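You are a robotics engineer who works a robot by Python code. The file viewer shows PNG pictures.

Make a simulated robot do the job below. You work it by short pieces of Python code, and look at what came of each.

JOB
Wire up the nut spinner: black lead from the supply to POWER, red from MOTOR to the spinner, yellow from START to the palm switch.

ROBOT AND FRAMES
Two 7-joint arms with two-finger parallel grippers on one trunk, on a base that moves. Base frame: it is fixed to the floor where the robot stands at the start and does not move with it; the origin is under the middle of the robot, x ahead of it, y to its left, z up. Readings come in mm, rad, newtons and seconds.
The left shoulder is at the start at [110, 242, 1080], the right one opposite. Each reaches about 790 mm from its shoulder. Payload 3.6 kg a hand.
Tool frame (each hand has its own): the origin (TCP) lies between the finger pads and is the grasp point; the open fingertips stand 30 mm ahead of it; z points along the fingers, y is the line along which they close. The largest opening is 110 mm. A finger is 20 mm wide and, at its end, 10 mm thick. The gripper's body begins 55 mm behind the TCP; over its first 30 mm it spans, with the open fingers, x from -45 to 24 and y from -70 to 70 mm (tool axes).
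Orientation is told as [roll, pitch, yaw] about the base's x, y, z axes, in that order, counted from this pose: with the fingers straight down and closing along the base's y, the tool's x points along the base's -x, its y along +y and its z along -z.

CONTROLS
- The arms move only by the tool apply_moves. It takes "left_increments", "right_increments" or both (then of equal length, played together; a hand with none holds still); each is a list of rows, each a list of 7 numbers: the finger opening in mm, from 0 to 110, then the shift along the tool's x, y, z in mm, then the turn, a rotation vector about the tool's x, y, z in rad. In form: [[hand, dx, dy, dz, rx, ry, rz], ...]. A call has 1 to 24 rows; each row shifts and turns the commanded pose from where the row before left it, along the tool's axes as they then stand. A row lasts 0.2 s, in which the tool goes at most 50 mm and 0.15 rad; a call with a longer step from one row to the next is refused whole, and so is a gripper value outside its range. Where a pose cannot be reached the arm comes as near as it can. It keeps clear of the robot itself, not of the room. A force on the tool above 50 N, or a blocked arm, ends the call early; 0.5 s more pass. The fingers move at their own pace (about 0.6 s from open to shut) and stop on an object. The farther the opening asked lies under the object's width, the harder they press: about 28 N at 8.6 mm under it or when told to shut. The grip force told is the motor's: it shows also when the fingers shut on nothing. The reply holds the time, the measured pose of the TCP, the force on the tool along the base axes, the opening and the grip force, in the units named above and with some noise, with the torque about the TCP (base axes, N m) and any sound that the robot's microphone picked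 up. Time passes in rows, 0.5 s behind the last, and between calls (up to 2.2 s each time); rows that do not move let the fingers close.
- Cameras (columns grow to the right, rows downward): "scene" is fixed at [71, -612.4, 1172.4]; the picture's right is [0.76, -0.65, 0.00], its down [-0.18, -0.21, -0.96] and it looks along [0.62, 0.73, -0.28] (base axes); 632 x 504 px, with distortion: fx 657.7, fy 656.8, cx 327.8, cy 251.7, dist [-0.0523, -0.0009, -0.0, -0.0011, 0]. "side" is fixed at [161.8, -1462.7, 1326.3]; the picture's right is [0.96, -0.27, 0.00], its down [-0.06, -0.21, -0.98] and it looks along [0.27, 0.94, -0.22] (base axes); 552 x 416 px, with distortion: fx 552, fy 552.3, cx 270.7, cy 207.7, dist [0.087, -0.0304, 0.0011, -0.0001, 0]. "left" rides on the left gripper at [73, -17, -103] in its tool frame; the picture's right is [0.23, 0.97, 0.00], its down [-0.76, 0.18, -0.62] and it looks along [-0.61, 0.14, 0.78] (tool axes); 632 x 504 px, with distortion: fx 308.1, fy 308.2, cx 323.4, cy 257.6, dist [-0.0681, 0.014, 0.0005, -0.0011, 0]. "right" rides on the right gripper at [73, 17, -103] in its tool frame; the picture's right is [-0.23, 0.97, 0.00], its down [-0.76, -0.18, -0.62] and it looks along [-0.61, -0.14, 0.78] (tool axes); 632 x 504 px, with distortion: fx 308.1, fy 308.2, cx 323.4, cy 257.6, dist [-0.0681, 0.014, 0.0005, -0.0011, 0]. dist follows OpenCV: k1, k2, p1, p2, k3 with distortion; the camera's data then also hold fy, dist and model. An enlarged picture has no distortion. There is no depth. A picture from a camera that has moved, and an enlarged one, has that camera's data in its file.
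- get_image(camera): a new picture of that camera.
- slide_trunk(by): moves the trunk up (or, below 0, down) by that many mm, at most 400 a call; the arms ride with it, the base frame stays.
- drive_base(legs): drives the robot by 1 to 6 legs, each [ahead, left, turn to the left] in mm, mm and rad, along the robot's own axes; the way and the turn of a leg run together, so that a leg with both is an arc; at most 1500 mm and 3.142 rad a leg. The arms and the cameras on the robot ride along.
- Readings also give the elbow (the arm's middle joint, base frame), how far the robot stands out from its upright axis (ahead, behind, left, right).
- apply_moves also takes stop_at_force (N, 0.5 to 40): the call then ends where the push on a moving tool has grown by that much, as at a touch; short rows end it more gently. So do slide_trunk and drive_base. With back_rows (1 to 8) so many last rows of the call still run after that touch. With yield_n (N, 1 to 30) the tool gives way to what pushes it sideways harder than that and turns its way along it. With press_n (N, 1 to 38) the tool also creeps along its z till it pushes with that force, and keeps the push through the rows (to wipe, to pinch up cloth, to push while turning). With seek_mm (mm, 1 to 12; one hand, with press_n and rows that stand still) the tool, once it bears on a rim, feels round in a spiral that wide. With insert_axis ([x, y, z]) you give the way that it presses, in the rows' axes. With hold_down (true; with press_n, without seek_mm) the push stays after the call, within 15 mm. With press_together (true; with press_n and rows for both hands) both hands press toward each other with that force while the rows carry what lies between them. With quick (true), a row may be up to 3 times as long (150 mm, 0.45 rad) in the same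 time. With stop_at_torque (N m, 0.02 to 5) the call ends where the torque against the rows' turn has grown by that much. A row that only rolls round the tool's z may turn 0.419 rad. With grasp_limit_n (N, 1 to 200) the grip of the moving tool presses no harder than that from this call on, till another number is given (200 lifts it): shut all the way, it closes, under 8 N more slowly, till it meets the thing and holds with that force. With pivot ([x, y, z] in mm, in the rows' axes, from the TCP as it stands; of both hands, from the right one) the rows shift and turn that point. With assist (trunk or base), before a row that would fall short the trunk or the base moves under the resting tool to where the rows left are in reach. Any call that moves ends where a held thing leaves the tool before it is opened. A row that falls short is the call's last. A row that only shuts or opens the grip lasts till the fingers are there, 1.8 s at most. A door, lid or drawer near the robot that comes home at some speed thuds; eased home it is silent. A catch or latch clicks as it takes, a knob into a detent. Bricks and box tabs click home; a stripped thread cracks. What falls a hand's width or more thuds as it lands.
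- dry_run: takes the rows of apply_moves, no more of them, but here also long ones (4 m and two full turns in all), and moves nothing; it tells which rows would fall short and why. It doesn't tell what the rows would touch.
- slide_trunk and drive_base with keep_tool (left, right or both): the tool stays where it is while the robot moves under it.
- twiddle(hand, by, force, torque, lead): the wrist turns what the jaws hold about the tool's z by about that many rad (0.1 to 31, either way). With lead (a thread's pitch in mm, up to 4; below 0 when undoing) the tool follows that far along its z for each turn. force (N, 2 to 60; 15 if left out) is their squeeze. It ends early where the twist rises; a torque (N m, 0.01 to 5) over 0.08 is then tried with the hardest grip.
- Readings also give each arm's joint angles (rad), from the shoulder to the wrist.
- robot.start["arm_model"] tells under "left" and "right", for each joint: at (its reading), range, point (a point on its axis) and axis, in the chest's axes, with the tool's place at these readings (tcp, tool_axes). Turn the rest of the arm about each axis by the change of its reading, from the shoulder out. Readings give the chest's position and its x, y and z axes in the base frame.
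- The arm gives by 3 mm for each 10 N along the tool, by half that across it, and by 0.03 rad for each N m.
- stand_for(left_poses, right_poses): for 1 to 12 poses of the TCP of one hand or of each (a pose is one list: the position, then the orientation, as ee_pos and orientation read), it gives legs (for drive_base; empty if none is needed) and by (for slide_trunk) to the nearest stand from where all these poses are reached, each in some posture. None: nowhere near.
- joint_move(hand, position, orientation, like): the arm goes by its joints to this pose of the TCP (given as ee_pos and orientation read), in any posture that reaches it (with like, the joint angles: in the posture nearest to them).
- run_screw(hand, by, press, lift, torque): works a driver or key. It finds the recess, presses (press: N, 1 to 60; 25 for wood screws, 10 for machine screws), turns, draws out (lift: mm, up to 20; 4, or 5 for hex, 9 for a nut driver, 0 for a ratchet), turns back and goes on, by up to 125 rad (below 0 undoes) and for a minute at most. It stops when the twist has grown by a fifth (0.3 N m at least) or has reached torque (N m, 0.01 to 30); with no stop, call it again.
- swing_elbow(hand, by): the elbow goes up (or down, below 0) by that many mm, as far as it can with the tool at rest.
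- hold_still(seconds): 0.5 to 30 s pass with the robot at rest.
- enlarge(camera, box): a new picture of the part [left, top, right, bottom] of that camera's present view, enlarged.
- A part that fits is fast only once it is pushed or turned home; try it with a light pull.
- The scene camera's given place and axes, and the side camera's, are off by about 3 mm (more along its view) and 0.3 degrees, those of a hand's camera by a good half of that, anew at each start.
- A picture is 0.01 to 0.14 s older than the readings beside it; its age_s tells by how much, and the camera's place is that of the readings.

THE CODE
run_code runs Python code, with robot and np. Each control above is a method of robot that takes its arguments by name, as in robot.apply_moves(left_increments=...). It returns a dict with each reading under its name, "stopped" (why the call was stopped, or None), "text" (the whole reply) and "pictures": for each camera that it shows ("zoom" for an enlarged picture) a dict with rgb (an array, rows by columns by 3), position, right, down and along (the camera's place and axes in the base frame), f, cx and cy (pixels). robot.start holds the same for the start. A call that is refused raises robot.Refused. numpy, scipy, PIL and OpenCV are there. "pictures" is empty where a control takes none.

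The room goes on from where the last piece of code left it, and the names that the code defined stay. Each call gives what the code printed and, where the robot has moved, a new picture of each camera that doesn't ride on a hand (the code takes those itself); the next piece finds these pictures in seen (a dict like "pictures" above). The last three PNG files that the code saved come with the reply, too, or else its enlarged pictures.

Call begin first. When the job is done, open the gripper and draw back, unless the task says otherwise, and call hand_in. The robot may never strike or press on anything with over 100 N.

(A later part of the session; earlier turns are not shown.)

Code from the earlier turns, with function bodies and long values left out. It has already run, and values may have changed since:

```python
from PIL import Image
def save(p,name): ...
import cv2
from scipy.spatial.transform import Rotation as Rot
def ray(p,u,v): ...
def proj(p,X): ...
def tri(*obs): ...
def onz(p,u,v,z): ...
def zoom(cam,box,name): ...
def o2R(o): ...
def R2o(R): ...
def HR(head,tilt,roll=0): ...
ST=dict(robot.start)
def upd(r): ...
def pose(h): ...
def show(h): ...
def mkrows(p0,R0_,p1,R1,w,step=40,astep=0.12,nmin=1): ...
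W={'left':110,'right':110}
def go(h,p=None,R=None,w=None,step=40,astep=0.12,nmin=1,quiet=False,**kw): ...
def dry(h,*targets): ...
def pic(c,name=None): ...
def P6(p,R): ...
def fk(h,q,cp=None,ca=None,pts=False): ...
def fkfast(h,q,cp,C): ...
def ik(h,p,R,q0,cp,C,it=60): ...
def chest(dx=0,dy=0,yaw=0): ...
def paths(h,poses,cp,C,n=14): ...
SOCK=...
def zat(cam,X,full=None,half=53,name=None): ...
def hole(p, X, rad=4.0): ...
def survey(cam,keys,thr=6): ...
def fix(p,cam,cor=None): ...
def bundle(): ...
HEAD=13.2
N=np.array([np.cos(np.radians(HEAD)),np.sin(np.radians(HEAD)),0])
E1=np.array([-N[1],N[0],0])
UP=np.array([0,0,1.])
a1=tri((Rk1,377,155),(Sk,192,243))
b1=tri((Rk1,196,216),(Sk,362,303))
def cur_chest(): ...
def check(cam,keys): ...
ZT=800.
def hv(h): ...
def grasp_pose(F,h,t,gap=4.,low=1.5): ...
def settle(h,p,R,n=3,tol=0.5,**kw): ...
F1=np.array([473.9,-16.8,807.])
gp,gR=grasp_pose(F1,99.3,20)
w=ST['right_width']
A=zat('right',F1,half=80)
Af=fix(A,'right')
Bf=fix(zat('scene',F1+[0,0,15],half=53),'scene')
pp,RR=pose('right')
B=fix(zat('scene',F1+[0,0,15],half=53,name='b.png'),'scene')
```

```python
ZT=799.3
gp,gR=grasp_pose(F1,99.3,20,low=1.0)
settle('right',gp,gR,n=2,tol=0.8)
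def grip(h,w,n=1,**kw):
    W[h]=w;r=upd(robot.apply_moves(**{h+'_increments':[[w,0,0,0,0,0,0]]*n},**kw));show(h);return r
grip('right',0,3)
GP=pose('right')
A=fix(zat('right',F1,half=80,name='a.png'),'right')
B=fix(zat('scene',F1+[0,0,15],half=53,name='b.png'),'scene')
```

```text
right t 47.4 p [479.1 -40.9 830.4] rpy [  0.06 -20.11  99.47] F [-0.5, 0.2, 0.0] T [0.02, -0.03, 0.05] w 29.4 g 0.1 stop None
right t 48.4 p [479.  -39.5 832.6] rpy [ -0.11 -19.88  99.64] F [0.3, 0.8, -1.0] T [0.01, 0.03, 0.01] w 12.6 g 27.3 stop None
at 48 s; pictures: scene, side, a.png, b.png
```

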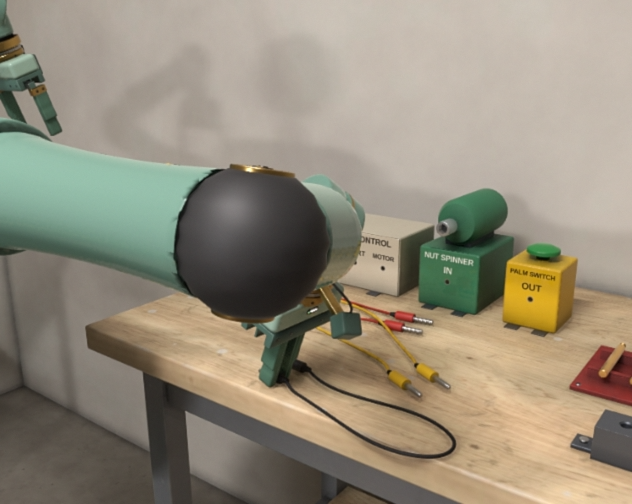

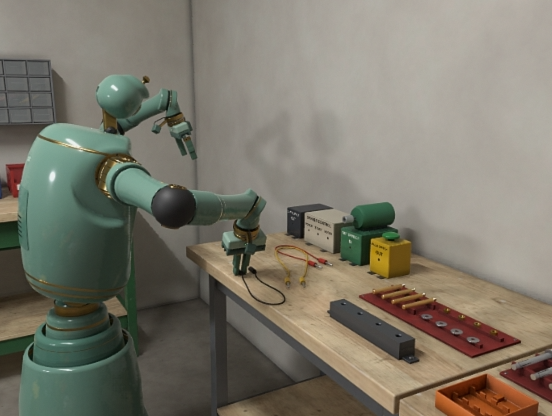

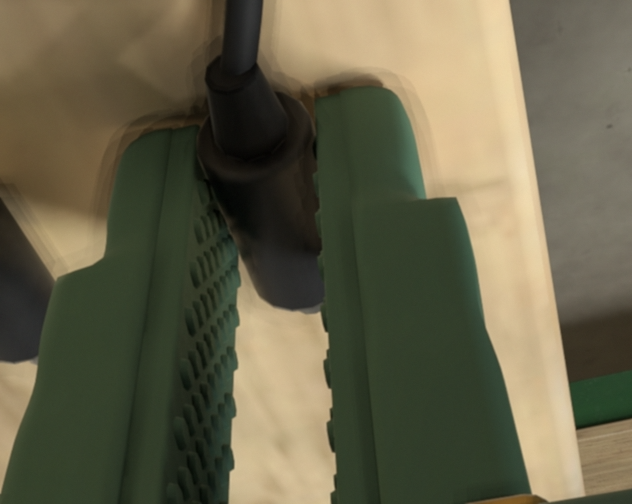

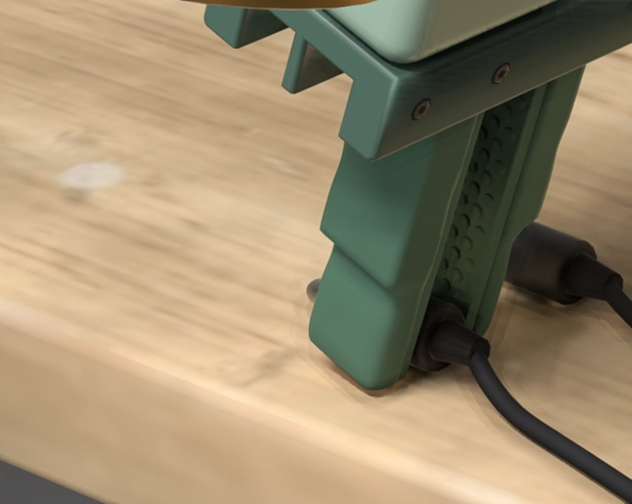

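```python
PAIRS={'left':[],'right':[]}
def nomcam(h):
    s=1 if h=='right' else -1
    a=np.arctan2(17,73)*s;e=np.radians(38.58)
    rad=np.array([np.cos(a),np.sin(a),0]);right=np.array([-np.sin(a),np.cos(a),0])
    along=-np.sin(e)*rad+np.array([0,0,np.cos(e)]);down=np.cross(along,right)
    return np.array([73,17*s,-103.]),np.array([right,down,along]).T
def cpose(h,p=None,log=True):
    p=p or pic(h);t,Mt=nomcam(h)
    M=np.array([p['right'],p['down'],p['along']]).T;U,_,V=np.linalg.svd(M);M=U@V
    R=M@Mt.T;pos=np.array(p['position'])-R@t
    if log:
        pp,RR=pose(h);PAIRS[h].append(np.r_[R.T@(pp-pos),np.degrees(Rot.from_matrix(R.T@RR).as_rotvec())])
    return pos,R
def cshow(h):
    p,R=cpose(h);print('   cam-pose',p,np.degrees(R2o(R)),'diff',PAIRS[h][-1]);return p,R
GPc=cshow('right')
go('right',gp+[0,0,35],step=10);cshow('right')
go('right',[500,90,870],HR(85,20),step=20);cshow('right')
pic('scene','a.png')
go('right',[515,205,860],HR(65,20),step=20);cshow('right')
pic('right','r.png');
```

```text
cam-pose [480.12 -38.95 832.49] [ -0.21 -19.92  99.56] diff [ 0.3   1.19 -0.23 -0.12  0.04 -0.07]
right t 49.6 p [478.3 -40.5 867.2] rpy [ -0.23 -19.88  99.64] F [0.1, -0.4, 0.1] T [-0.03, -0.01, 0.0] w 12.6 g 27.7 stop None
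   cam-pose [476.89 -40.92 866.49] [ -0.1  -19.88  99.58] diff [-0.41 -1.46 -0.6   0.11 -0.   -0.06]
right t 51.5 p [498.9  90.7 869.5] rpy [ -0.17 -20.    84.86] F [-0.4, 0.4, -0.2] T [-0.01, -0.01, 0.02] w 12.6 g 28.2 stop None
   cam-pose [497.55  90.07 868.61] [ -0.09 -20.    84.88] diff [-1.   -1.29 -0.58  0.09  0.01  0.03]
right t 53.3 p [513.6 206.8 860.3] rpy [  0.23 -20.    65.2 ] F [-0.2, -0.5, 0.1] T [-0.01, -0.02, -0.02] w 12.6 g 28.2 stop None
   cam-pose [513.75 206.2  859.18] [  0.2  -19.97  65.14] diff [-0.84  0.39 -0.89 -0.05 -0.02 -0.06]
at 53 s; pictures: scene, side, a.png, r.png
```

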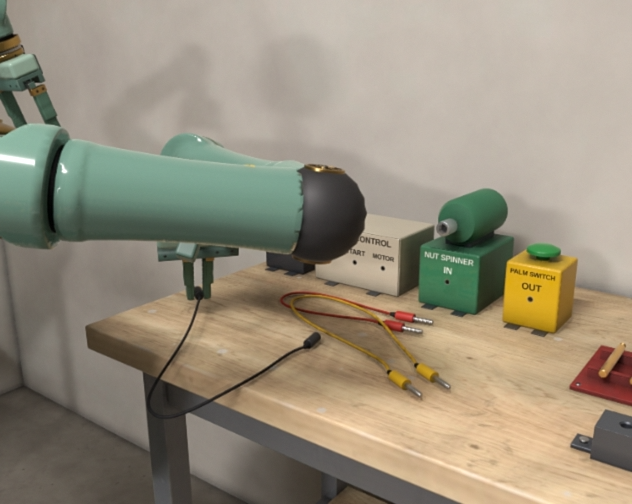

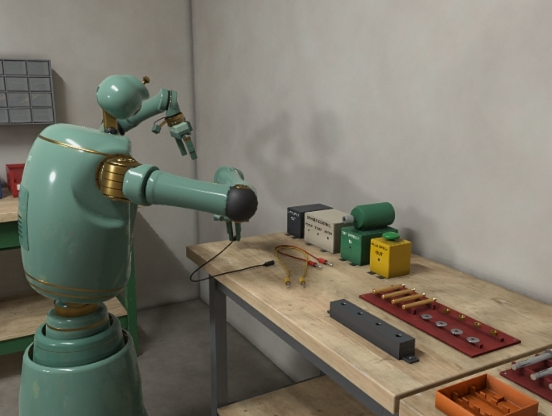

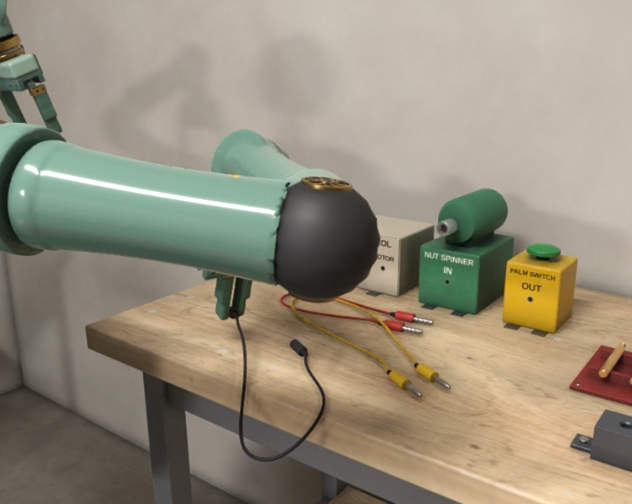

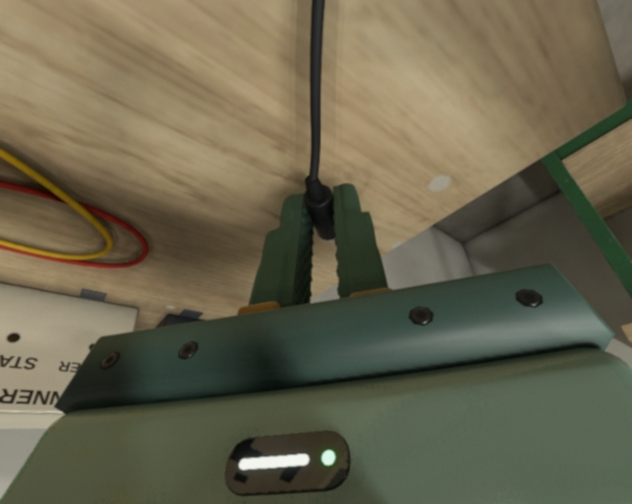

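```python
print(ST['left_joint angles'])
dry('left',([590,490,980],HR(-60,30)))
go('left',[590,490,980],HR(-60,30));print(ST['left_joint angles'],ST['left_elbow'])
pic('left','l.png')
go('right',[590,260,865],HR(45,20),step=15);cshow('right')
pic('left','l2.png');
```

```text
[2.403, 1.196, -1.546, 2.169, 2.503, -2.128, 1.723]
4 every row is in reach
left t 55.9 p [589.7 491.  979.9] rpy [ -0.06 -29.97 -60.39] F [1.0, 0.3, -0.1] T [0.01, 0.0, -0.01] w 110.1 g 0.0 stop None
[1.754, 0.775, -1.241, 1.609, 2.218, -1.632, 0.087] [301.6, 717.9, 1065.7]
right t 57.9 p [592.5 256.6 862.7] rpy [  0.29 -19.6   44.63] F [0.2, -0.9, -0.7] T [-0.02, 0.0, 0.01] w 12.6 g 28.1 stop None
   cam-pose [590.9  256.88 861.8 ] [  0.29 -19.56  44.52] diff [-1.19 -1.32 -0.54 -0.04 -0.04 -0.1 ]
at 58 s; pictures: scene, side, l.png, l2.png
```

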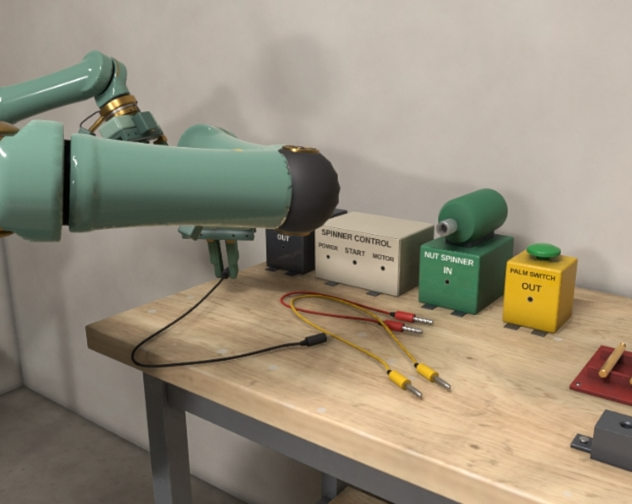

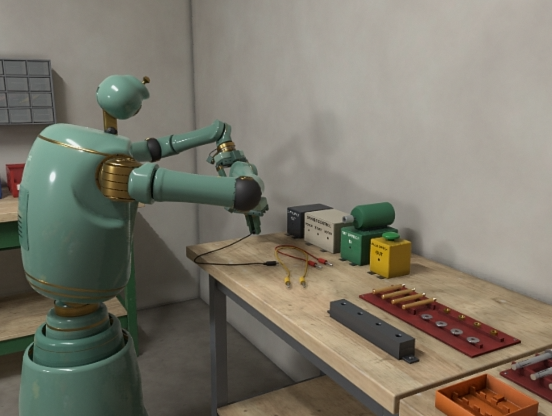

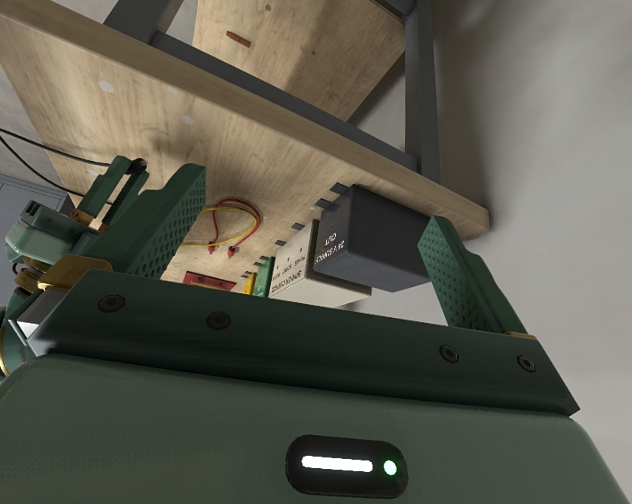

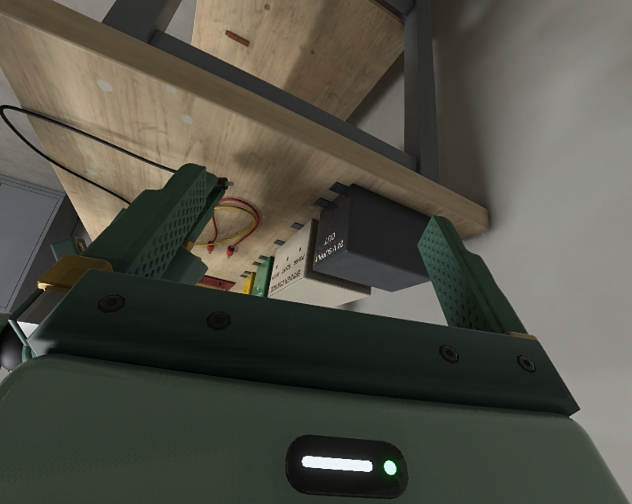

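```python
TIP=np.array([-21.8,0,35.8])
Rin=HR(HEAD,20)
def tcp_for(tipw,R,tip=None): return np.array(tipw)-R@(TIP if tip is None else tip)
go('right',tcp_for(SOCK['sup']-N*60,Rin),HR(25,20),step=15)
go('right',tcp_for(SOCK['sup']-N*20,Rin),Rin,step=10);upd(robot.hold_still(seconds=0.5));pc,Rc=cshow('right')
print(ST['right_joint angles'])
go('left',[640,450,900],HR(-50,35));upd(robot.hold_still(seconds=0.5));cshow('left')
mid=SOCK['sup']-N*15
A=fix(zat('left',mid,half=53,name='a.png'),'left');B=fix(zat('scene',mid,half=53,name='b.png'),'scene');C=fix(zat('right',mid,half=53,name='c.png'),'right')
tw=pc+Rc@TIP
for P in (A,B,C): print('tip',proj(P,tw),'sock',proj(P,SOCK['sup']),hole(P,SOCK['sup']))
```

```text
right t 59.4 p [651.9 286.2 869.7] rpy [ -0.46 -20.17  25.15] F [0.0, -0.1, -0.5] T [0.0, 0.01, -0.01] w 12.6 g 28.4 stop None
right t 60.9 p [692.3 293.5 871.3] rpy [  0.29 -20.17  13.24] F [-0.6, -0.2, 0.1] T [0.01, 0.01, 0.02] w 12.6 g 27.8 stop None
   cam-pose [692.07 293.55 869.45] [  0.28 -20.08  13.24] diff [-0.75  0.   -1.37 -0.06  0.03 -0.16]
[1.752, 0.209, -1.529, 1.225, 1.689, -1.63, 1.471]
left t 62.5 p [640.2 450.4 901.2] rpy [ -0.11 -34.95 -49.9 ] F [0.1, -0.2, 1.5] T [0.02, 0.02, 0.03] w 110.1 g 0.1 stop None
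   cam-pose [639.76 450.26 898.62] [  0.06 -34.96 -49.87] diff [-1.39  0.49 -0.46 -0.02 -0.05 -0.02]
tip [290.47 245.78] sock [396.6  285.22] (np.float32(4.5991235), array([398.11, 280.15]), np.float64(3.2))
tip [329.21 250.21] sock [370.63 232.54] (np.float32(4.6386204), array([370.94, 232.79]), np.float64(3.0000000000000004))
tip [304.4  224.98] sock [348.73 338.89] (np.float32(2.5626428), array([349.69, 330.03]), np.float64(3.8000000000000007))
at 63 s; pictures: scene, side, a.png, b.png, c.png
```

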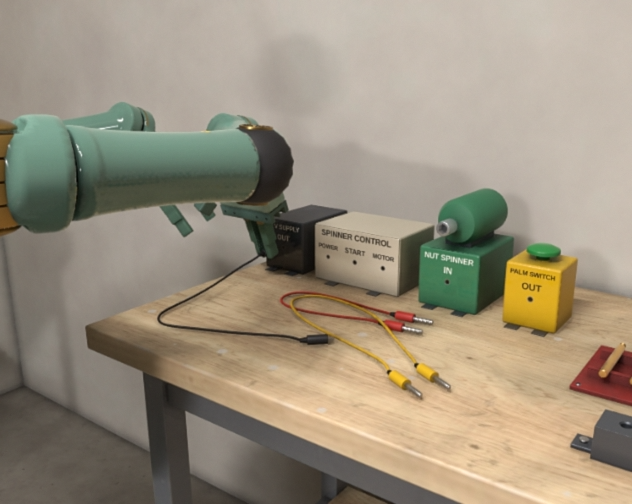

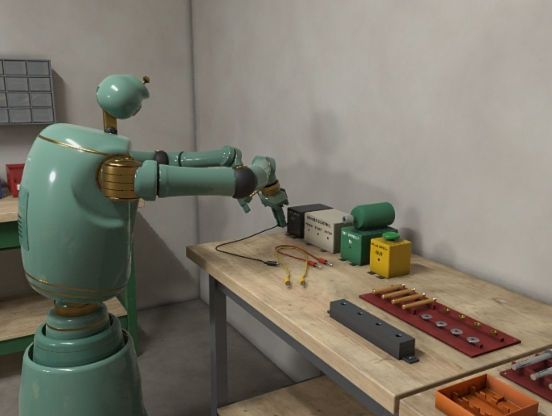

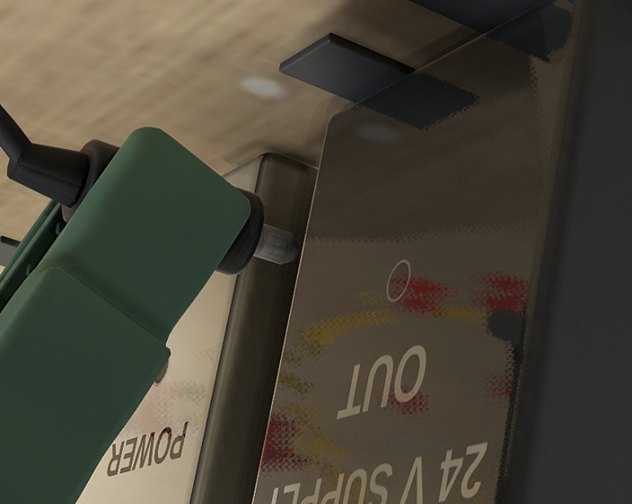

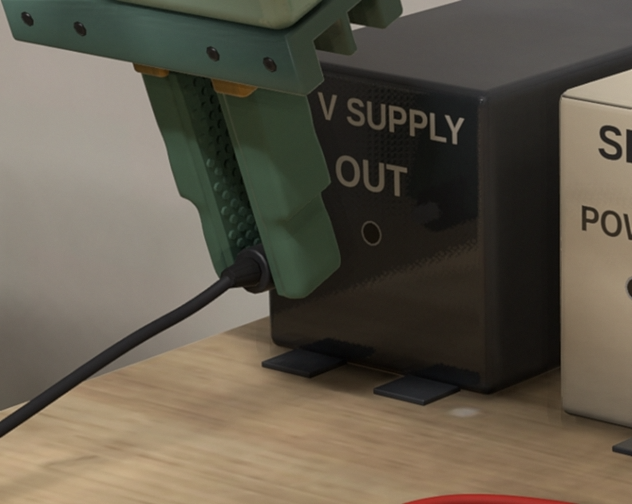

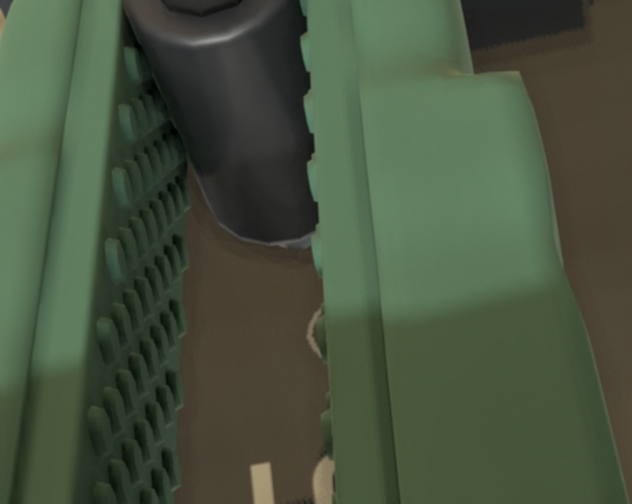

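```python
PLUGK=dict(pin=9.5,pr=2.75,body=28,br=7,boot=10)
def plugpts(tip,ax,D):
    ax=ax/np.linalg.norm(ax);e1=np.cross(UP,ax);e1/=np.linalg.norm(e1);e2=np.cross(ax,e1)
    th=np.linspace(0,2*np.pi,40);c=np.outer(np.cos(th),e1)+np.outer(np.sin(th),e2)
    L=D['pin'];out=[]
    for s_,r_ in [(0,0.3),(1.0,D['pr']*.75),(D['pr'],D['pr']),(L,D['pr']),(L,D['br']-1),(L+1,D['br']),(L+D['body']-1,D['br']),(L+D['body']+D['boot'],2.9)]:
        out.append(tip-ax*s_+c*r_)
    return out
def overlay(P,tip,ax,D,sock=None,name=None,scale=1):
    im=P['rgb'].copy()
    for ring in plugpts(tip,ax,D):
        q=np.array([proj(P,x) for x in ring]);cv2.polylines(im,[np.int32(q*16)],False,(0,255,255),1,cv2.LINE_AA,4)
    if sock is not None:
        th=np.linspace(0,2*np.pi,40);ring=sock+3.6*(np.outer(np.cos(th),E1)+np.outer(np.sin(th),UP))
        q=np.array([proj(P,x) for x in ring]);cv2.polylines(im,[np.int32(q*16)],False,(255,0,255),1,cv2.LINE_AA,4)
    if name: Image.fromarray(im).save(name)
    return im
AX=np.array([-np.cos(np.radians(20)),0,np.sin(np.radians(20))])
def bright(P,g=0.6):
    q=dict(P);q['rgb']=(255*(P['rgb']/255.)**g).astype(np.uint8);return q
for P,n in ((A,'a.png'),(B,'b.png'),(C,'c.png')): overlay(bright(P),tw,Rc@AX,PLUGK,SOCK['sup'],n)
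print((tw-SOCK['sup'])@np.array([N,E1,UP]).T)
```

```text
[-20.17  -0.77  -0.66]
at 63 s; pictures: a.png, b.png, c.png
```

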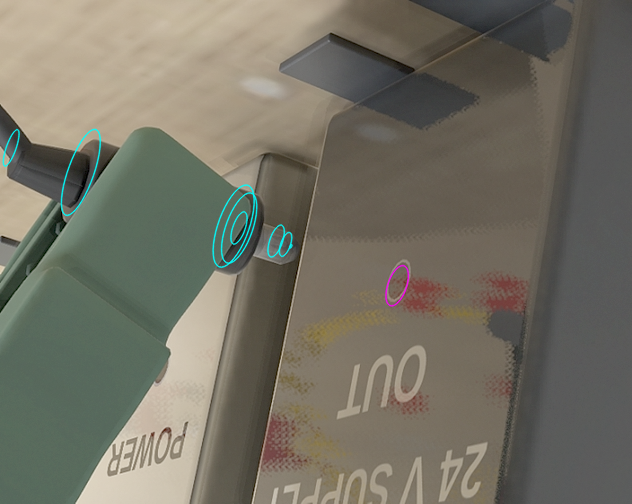

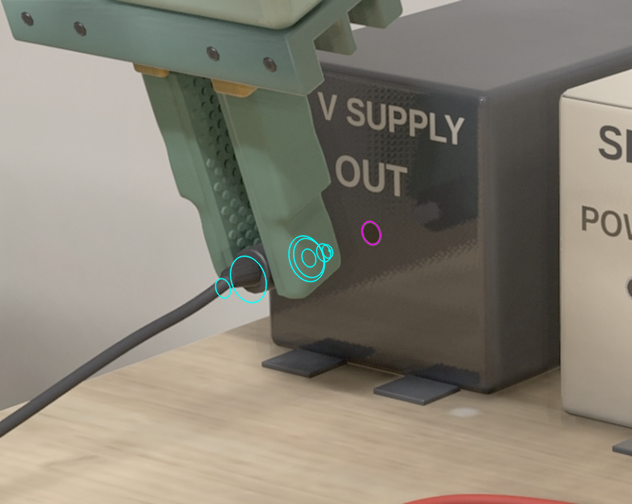

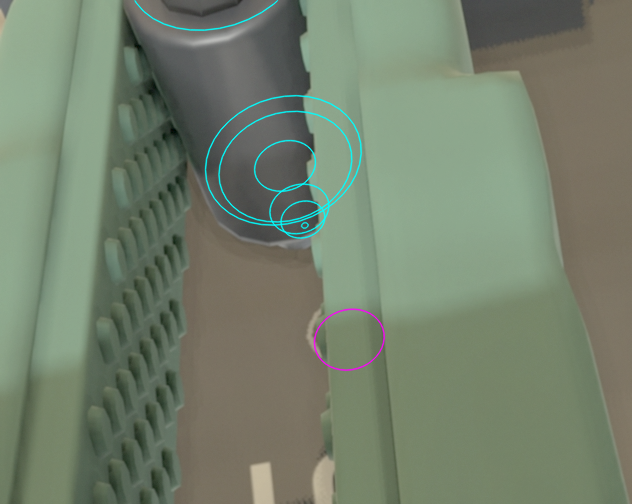

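```python
def rel(h,d,n=None,rv=None,step=10,quiet=False,pad=0,**kw):
    _,R=pose(h);d=np.array(d,float);n=n or int(max(1,np.ceil(np.linalg.norm(d)/step)))
    rv=np.zeros(3) if rv is None else R.T@np.array(rv,float)
    rows=[]
    for i in range(n):
        rows.append([float(W[h]),*map(float,R.T@d/n),*map(float,rv/n)]);R=R@Rot.from_rotvec(rv/n).as_matrix()
    rows+=[[float(W[h]),0,0,0,0,0,0]]*pad
    r=upd(robot.apply_moves(**{h+'_increments':rows},**kw))
    if not quiet: show(h)
    return r
FR=np.array([N,E1,UP])
TIP=TIP+Rc.T@(0.7*N-0.7*E1+1.5*UP)
def tiperr(h,k):
    pc,Rc=cpose(h);tw=pc+Rc@TIP;e=FR@(tw-SOCK[k]);ax=Rc@AX
    print('   tip-sock (in,left,up)',e,'axis head/elev',np.degrees([np.arctan2(ax[1],ax[0]),np.arcsin(ax[2])]));return pc,Rc,tw,e
pc,Rc,tw,e=tiperr('right','sup')
rel('right',FR.T@(np.array([-5,0,0])-e),step=4,pad=2)
pc,Rc,tw,e=tiperr('right','sup')
mid=SOCK['sup']-N*10
A=fix(zat('left',mid,half=53,name='a.png'),'left');B=fix(zat('scene',mid,half=53,name='b.png'),'scene');C=fix(zat('right',mid,half=53,name='c.png'),'right')
for P,n in ((A,'a.png'),(B,'b.png'),(C,'c.png')): overlay(bright(P),tw,Rc@AX,PLUGK,SOCK['sup'],n)
```

```text
tip-sock (in,left,up) [-19.49  -1.56   0.84] axis head/elev [13.34  0.08]
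right t 64.2 p [704.6 298.1 870.8] rpy [  0.29 -20.05  13.41] F [-0.2, 0.3, 0.4] T [-0.02, -0.02, 0.02] w 12.6 g 27.8 stop None
   tip-sock (in,left,up) [-6.13  0.86  1.23] axis head/elev [13.45  0.09]
at 64 s; pictures: scene, side, a.png, b.png, c.png
```

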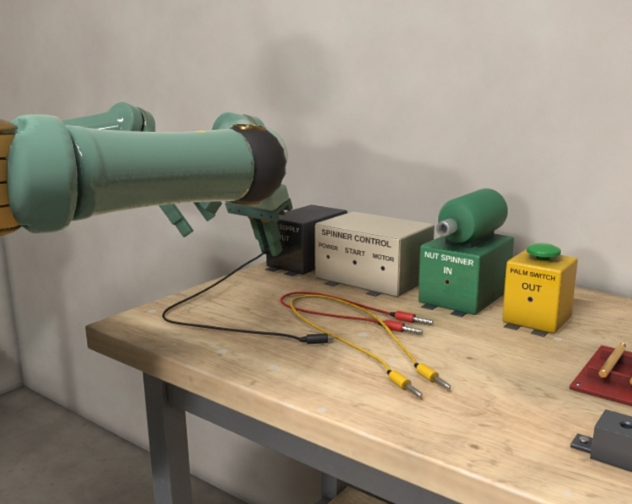

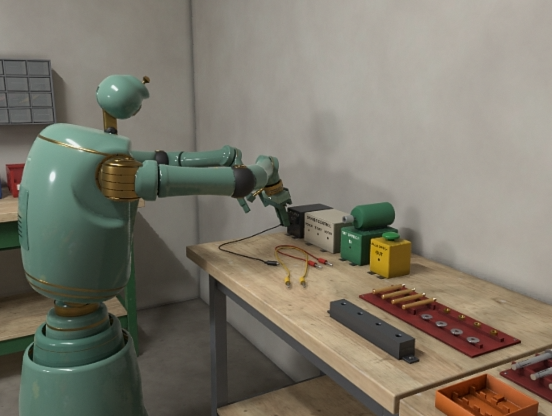

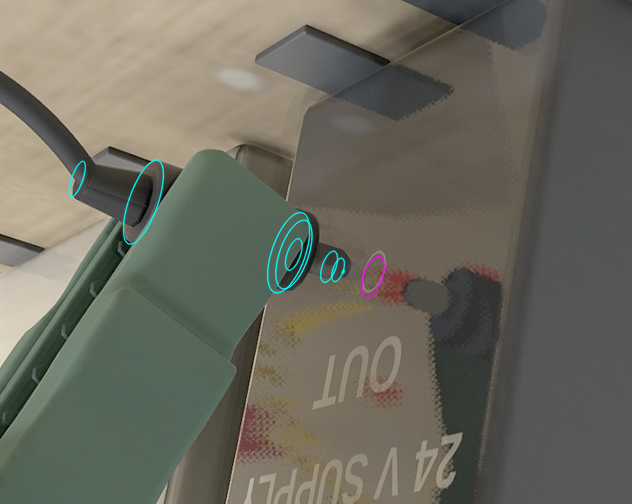

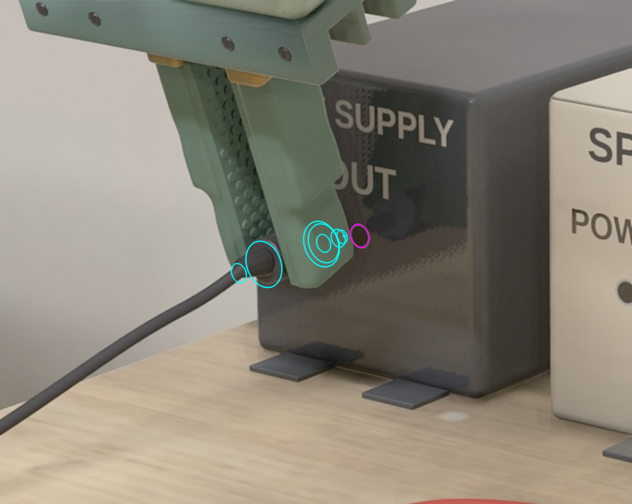

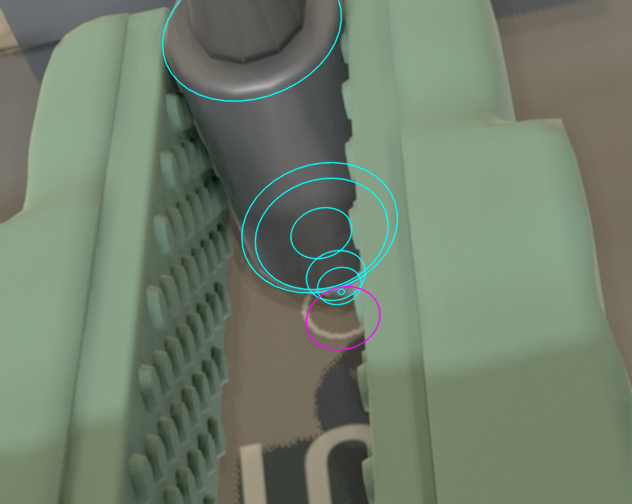

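```python
rel('right',FR.T@np.array([2,-0.6,-1.3]),n=2,pad=2);tiperr('right','sup')
A=fix(zat('left',mid,half=53,name='a.png'),'left')
r=rel('right',N*9,step=0.8,stop_at_force=4);tiperr('right','sup');print(FR@ST['right_ft_force'])
A=fix(zat('left',mid,half=53,name='b.png'),'left');C=fix(zat('right',mid,half=53,name='c.png'),'right')
```

```text
right t 65.1 p [708.1 298.5 870.2] rpy [  0.29 -20.05  13.41] F [0.0, -0.3, -0.8] T [0.0, -0.01, -0.01] w 12.6 g 28.1 stop None
   tip-sock (in,left,up) [-3.55  0.69  0.32] axis head/elev [13.36  0.04]
right t 67.0 p [710.7 298.5 869.4] rpy [  0.23 -20.11  13.24] F [-0.2, -2.1, 0.6] T [-0.04, -0.03, -0.08] w 12.6 g 28.1 stop stopped in row 7 (right hand): the force on the tool changed by as much as was asked; the commanded pose now lies on the row's line, as far along as the tool got
   tip-sock (in,left,up) [-0.69 -0.72  0.02] axis head/elev [13.31  0.07]
[-0.67 -2.    0.6 ]
at 67 s; pictures: scene, side, a.png, b.png, c.png
```

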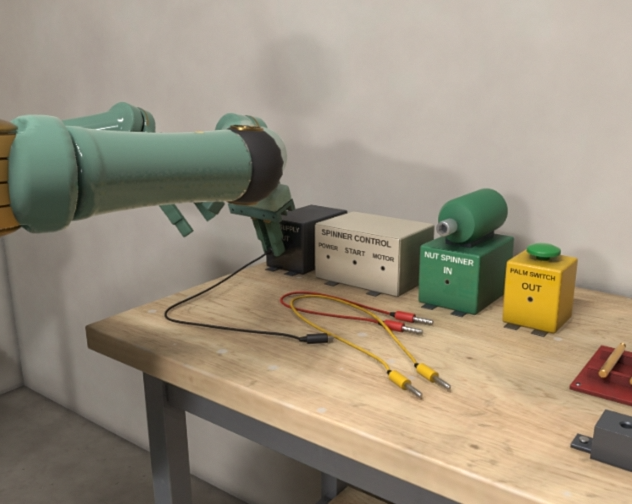

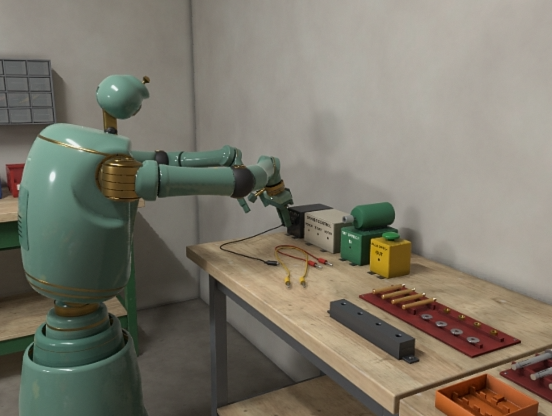

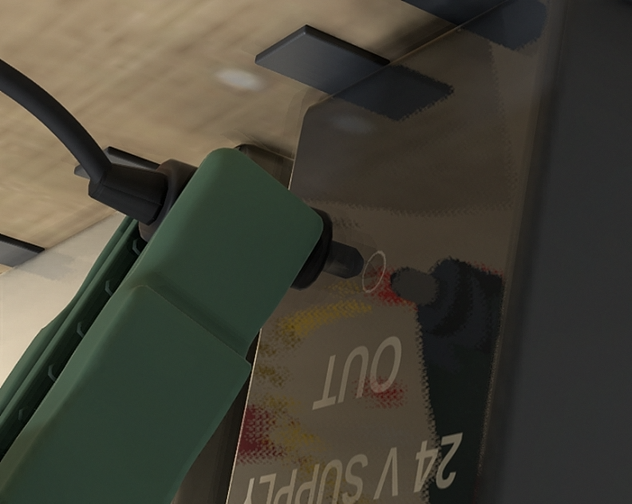

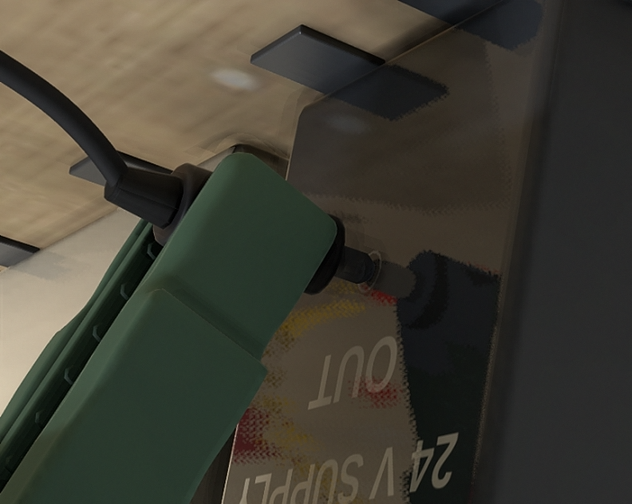

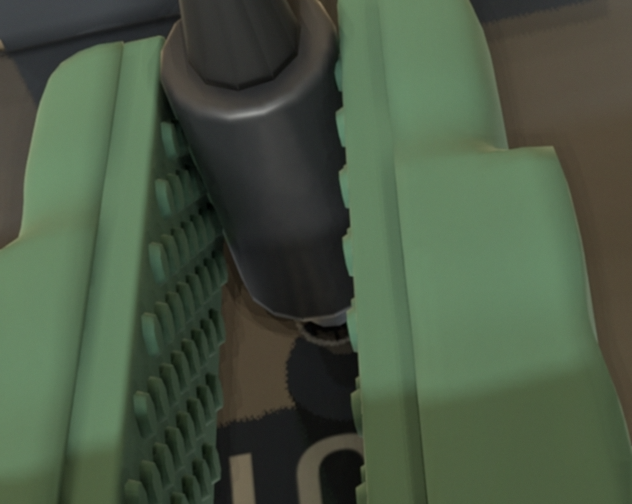

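```python
def Fs(h,s=0.5):
    upd(robot.hold_still(seconds=s));f=FR@ST[h+'_ft_force'];print('   F(in,left,up)',f,'T',FR@ST[h+'_torque']);return f
rel('right',-0.9*E1,n=1,pad=1);Fs('right')
r=rel('right',N*6,step=0.8,stop_at_force=8);tiperr('right','sup');Fs('right')
A=fix(zat('left',mid,half=53,name='b.png'),'left');C=fix(zat('right',mid,half=53,name='c.png'),'right')
```

```text
right t 67.4 p [710.6 298.2 869.3] rpy [  0.4  -20.23  13.29] F [-0.2, -1.8, 1.5] T [0.0, -0.07, -0.01] w 12.6 g 27.7 stop None
   F(in,left,up) [ 0.74 -0.79  2.2 ] T [-0.03 -0.04  0.01]
right t 69.8 p [715.1 299.1 868.7] rpy [  0.23 -19.94  13.24] F [-6.6, -1.3, 1.3] T [-0.02, 0.11, -0.04] w 12.6 g 27.5 stop None
   tip-sock (in,left,up) [ 3.02 -0.72  0.49] axis head/elev [13.36 -0.17]
   F(in,left,up) [-6.44 -0.75  1.6 ] T [-0.04  0.13 -0.05]
at 70 s; pictures: scene, side, b.png, c.png
```

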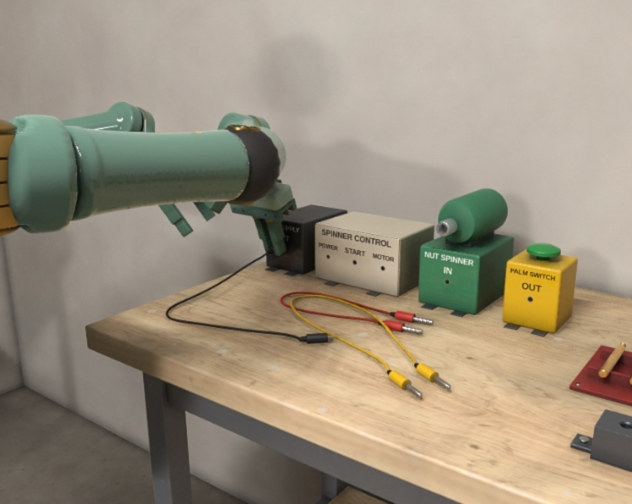

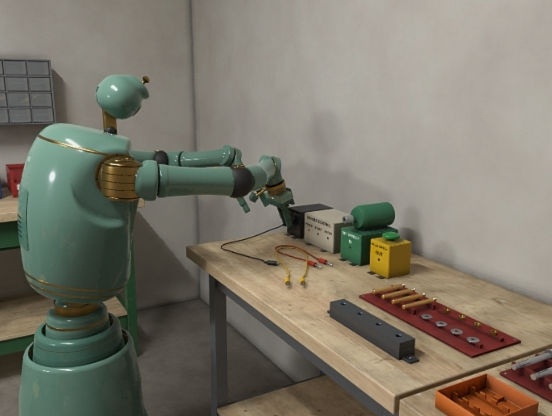

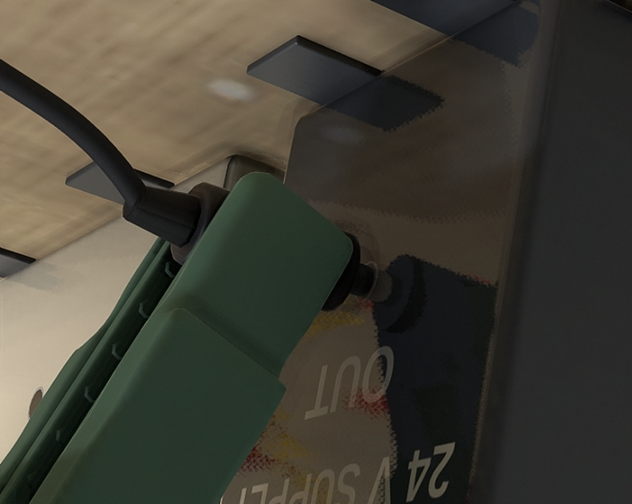

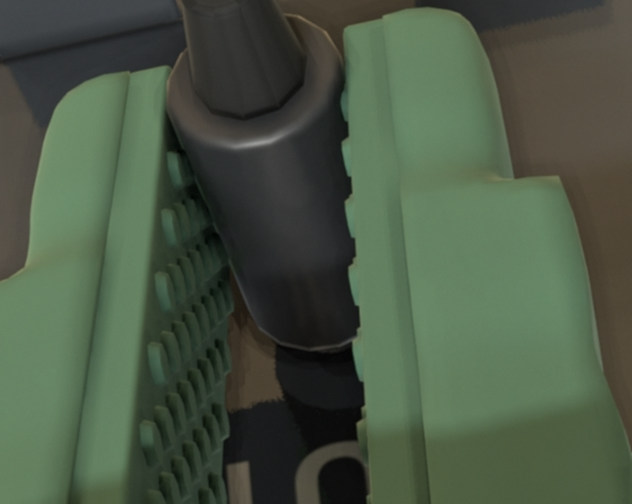

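```python
for i in range(6):
    r=rel('right',N*1.6,step=0.8,quiet=True,pad=2);f=FR@ST['right_ft_force'];print(f,[l for l in r['text'].split('\n') if 'sound' in l or 'click' in l]);tiperr('right','sup')
    if f[0]<-18: break
A=fix(zat('left',mid,half=53,name='b.png'),'left');C=fix(zat('right',mid,half=53,name='c.png'),'right')
```

```text
[-9.16 -0.52  1.7 ] []
   tip-sock (in,left,up) [ 4.76  0.69 -0.52] axis head/elev [13.45 -0.31]
[-11.86  -0.2    1.1 ] []
   tip-sock (in,left,up) [ 5.79 -0.1  -0.4 ] axis head/elev [13.5  -0.42]
[-9.43 -0.36  1.8 ] []
   tip-sock (in,left,up) [ 7.44 -1.62 -0.09] axis head/elev [13.34 -0.26]
[-9.9  -2.81  1.6 ] []
   tip-sock (in,left,up) [ 9.68 -0.65 -1.02] axis head/elev [13.27 -0.36]
[-18.09  -2.23   2.2 ] []
   tip-sock (in,left,up) [ 9.32 -1.96 -0.22] axis head/elev [13.36 -0.58]
at 75 s; pictures: scene, side, b.png, c.png
```

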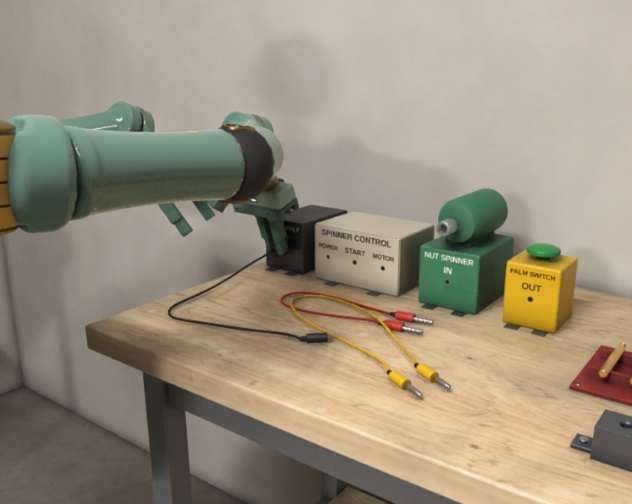

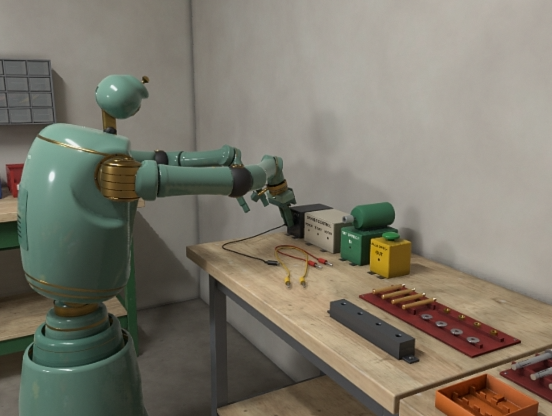

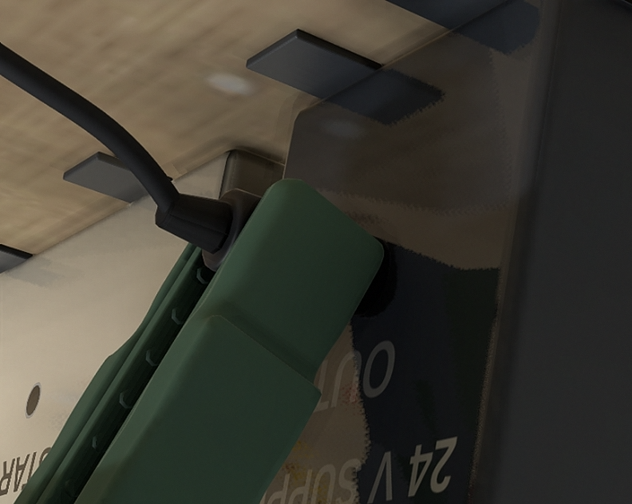

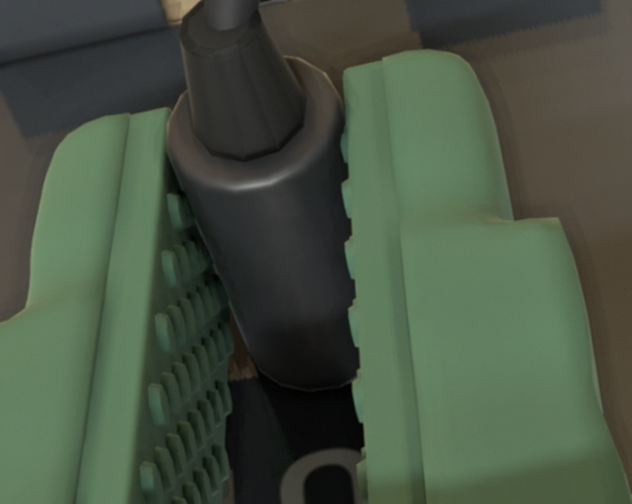

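```python
rel('right',N*0.8+E1*-0.3,n=1,pad=2,quiet=True);Fs('right');tiperr('right','sup')
for i in range(8):
    rel('right',-N*1.0,n=1,pad=2,quiet=True);f=FR@ST['right_ft_force'];print(f)
    if f[0]>2: break
tiperr('right','sup')
rel('right',N*0.8,n=1,pad=2,quiet=True);Fs('right')
grip('right',32,2)
rel('right',-N*10+UP*45,step=10)
A=fix(zat('left',mid,half=53,name='b.png'),'left');B=fix(zat('scene',mid,half=53,name='c.png'),'scene')
```

```text
F(in,left,up) [-21.61  -3.66   1.3 ] T [-0.08  0.38 -0.08]
   tip-sock (in,left,up) [ 8.62 -0.58  0.18] axis head/elev [13.31 -0.71]
[-18.28  -3.93   0.6 ]
[-15.32  -0.93   1.6 ]
[-10.87  -1.66   2.7 ]
[-7.18  0.04  1.6 ]
[-3.61  1.67  1.3 ]
[-3.37  1.41  2.4 ]
[ 0.64 -0.35  2.  ]
[4.32 1.76 2.2 ]
   tip-sock (in,left,up) [ 9.63 -1.75 -0.1 ] axis head/elev [13.43  0.5 ]
   F(in,left,up) [1.66 0.95 2.1 ] T [ 0.04 -0.12  0.06]
right t 83.7 p [719.1 301.2 867.7] rpy [  0.4  -20.34  13.35] F [0.4, -0.1, 0.3] T [-0.01, -0.02, -0.01] w 31.7 g 0.0 stop None
right t 85.8 p [708.8 297.7 912.9] rpy [  0.4  -20.34  13.41] F [-0.1, 0.3, 0.3] T [0.02, 0.0, -0.01] w 31.7 g 0.1 stop None
at 86 s; pictures: scene, side, b.png, c.png
```

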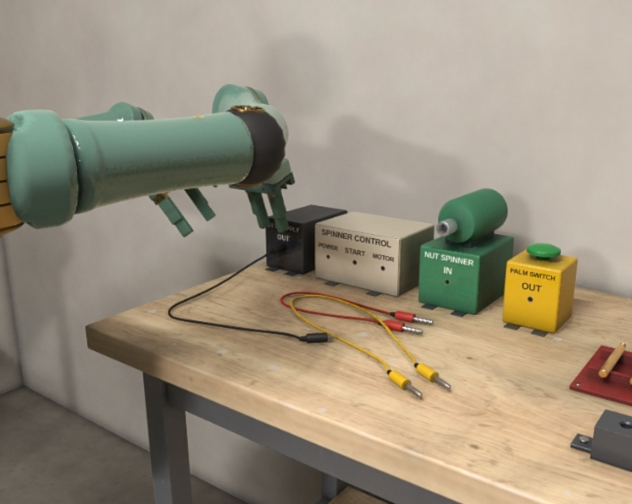

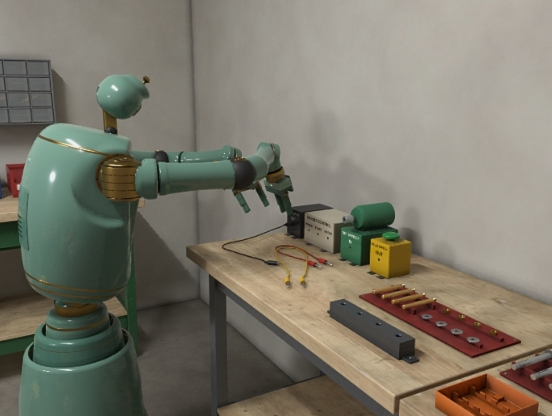

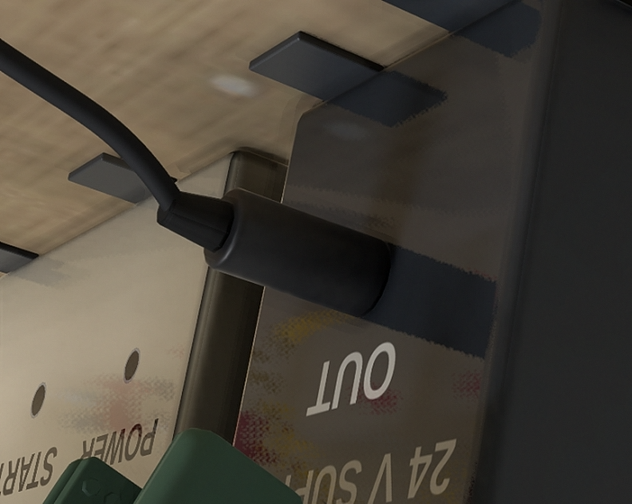

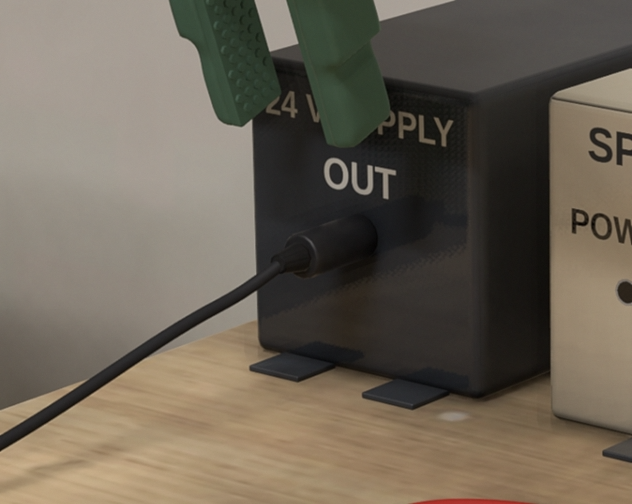

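```python
S_=fix(pic('scene'),'scene');k2=onz(S_,317,338,806.3);print(k2)
B=fix(zat('scene',k2,half=53,name='b.png'),'scene')
go('right',[640,200,930],HR(0,20))
dry('right',(k2+[-10,5,90],HR(-35,20)),(k2+[-10,5,27],HR(-35,20)),([700,190,870],HR(13,20)))
go('right',k2+[-10,5,90],HR(-35,20));upd(robot.hold_still(seconds=0.5));print(ST['right_joint angles'],ST['right_elbow'])
pic('right','r.png');A=fix(zat('right',k2,half=70,name='a.png'),'right')
```

```text
[588.79  23.45 806.3 ]
right t 87.1 p [639.7 201.2 931.8] rpy [  0.06 -20.17  -0.23] F [0.0, -0.1, 1.7] T [0.0, 0.02, -0.03] w 31.7 g 0.1 stop None
6 every row is in reach
right t 88.8 p [578.8  26.8 898.4] rpy [ -0.06 -19.77 -35.01] F [0.2, 0.1, 0.1] T [-0.01, 0.01, 0.01] w 31.7 g 0.1 stop None
[2.0, 0.977, -1.772, 2.1, 1.922, -1.936, 2.536] [413.9, -202.2, 1105.4]
at 89 s; pictures: scene, side, b.png, r.png, a.png
```

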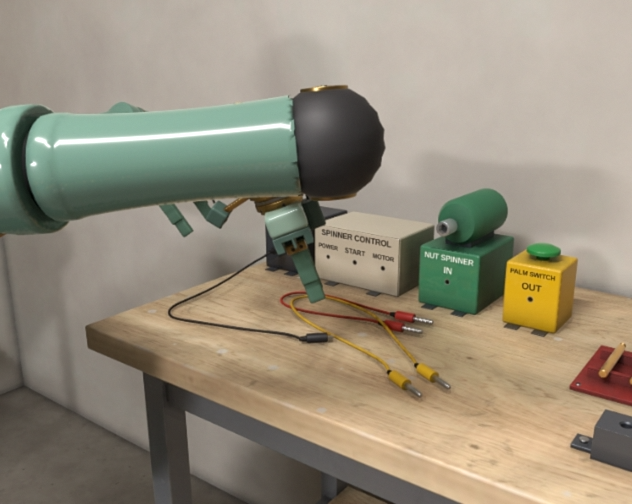

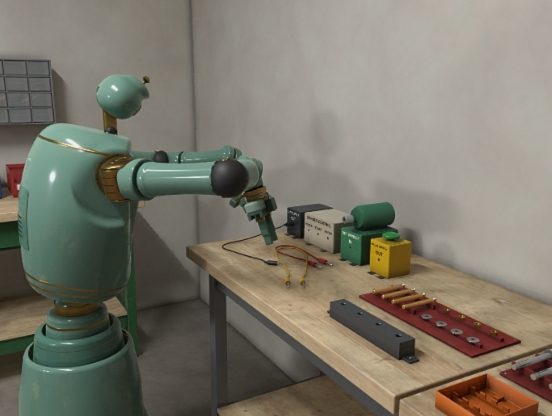

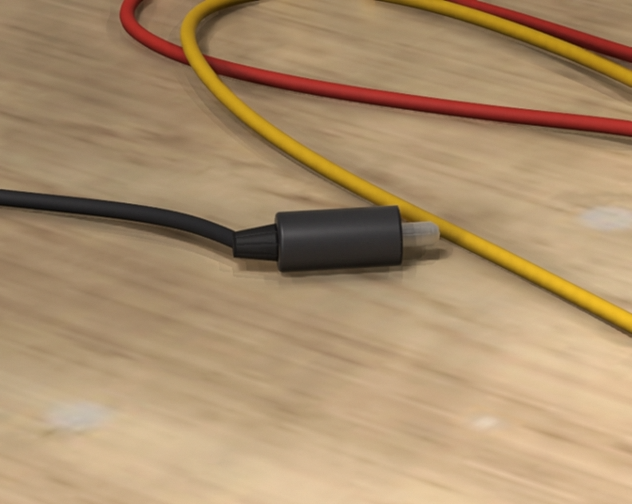

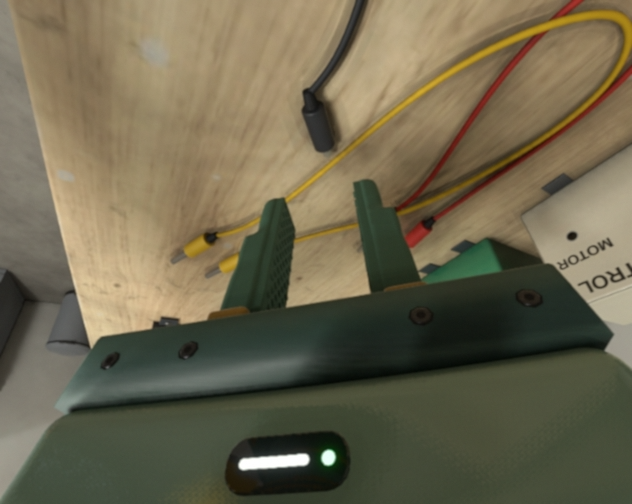

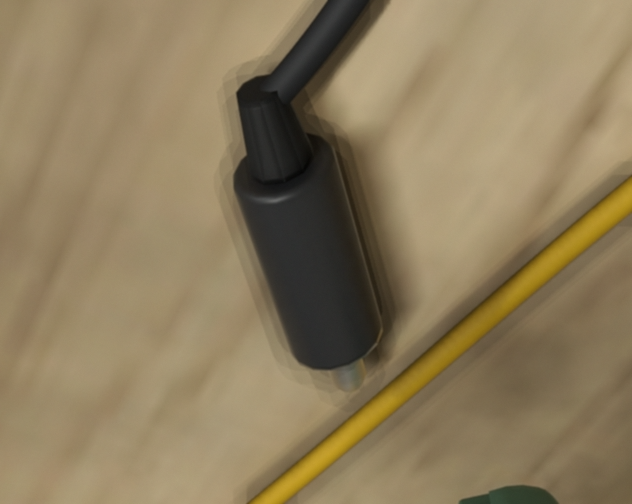

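```python
t_,r1=tri((A,349,386),(B,439,232));b_,r2=tri((A,260,92),(B,234,244));print(t_,r1,b_,r2)
d=t_-b_;hd=np.degrees(np.arctan2(d[1],d[0]));print(hd,np.linalg.norm(d))
F2=t_-d/np.linalg.norm(d)*9.5
lat=np.array([-hv(hd)[1],hv(hd)[0],0])
# yellow cord: intersect A rays with the B line
def cord(A,uv,B,l0,l1):
    o,d0=ray(B,*l0);_,d1=ray(B,*l1);n=np.cross(d0,d1);oa,da=ray(A,*uv);return oa+da*((o-oa)@n)/(da@n)
for uv in [(255,502),(400,388),(520,288),(630,193)]:
    X=cord(A,uv,B,(330,170),(630,325));print(X,(X-F2)@hv(hd),(X-F2)@lat)
```

```text
[606.74  10.56 806.61] [0.86 0.86] [567.49  36.16 806.74] [0.62 0.62]
-33.12103755633505 46.864679486951886
[610.66 -16.8  805.3 ] 27.72713910918201 -20.77244407497912
[613.74  14.43 804.15] 13.241277555597687 7.062704002447991
[614.52  38.06 804.38] 0.9877758292954578 27.28023910663222
[614.36  57.56 805.14] -9.801178578441462 43.52480355921529
at 89 s; pictures: none, as the robot has not moved
```

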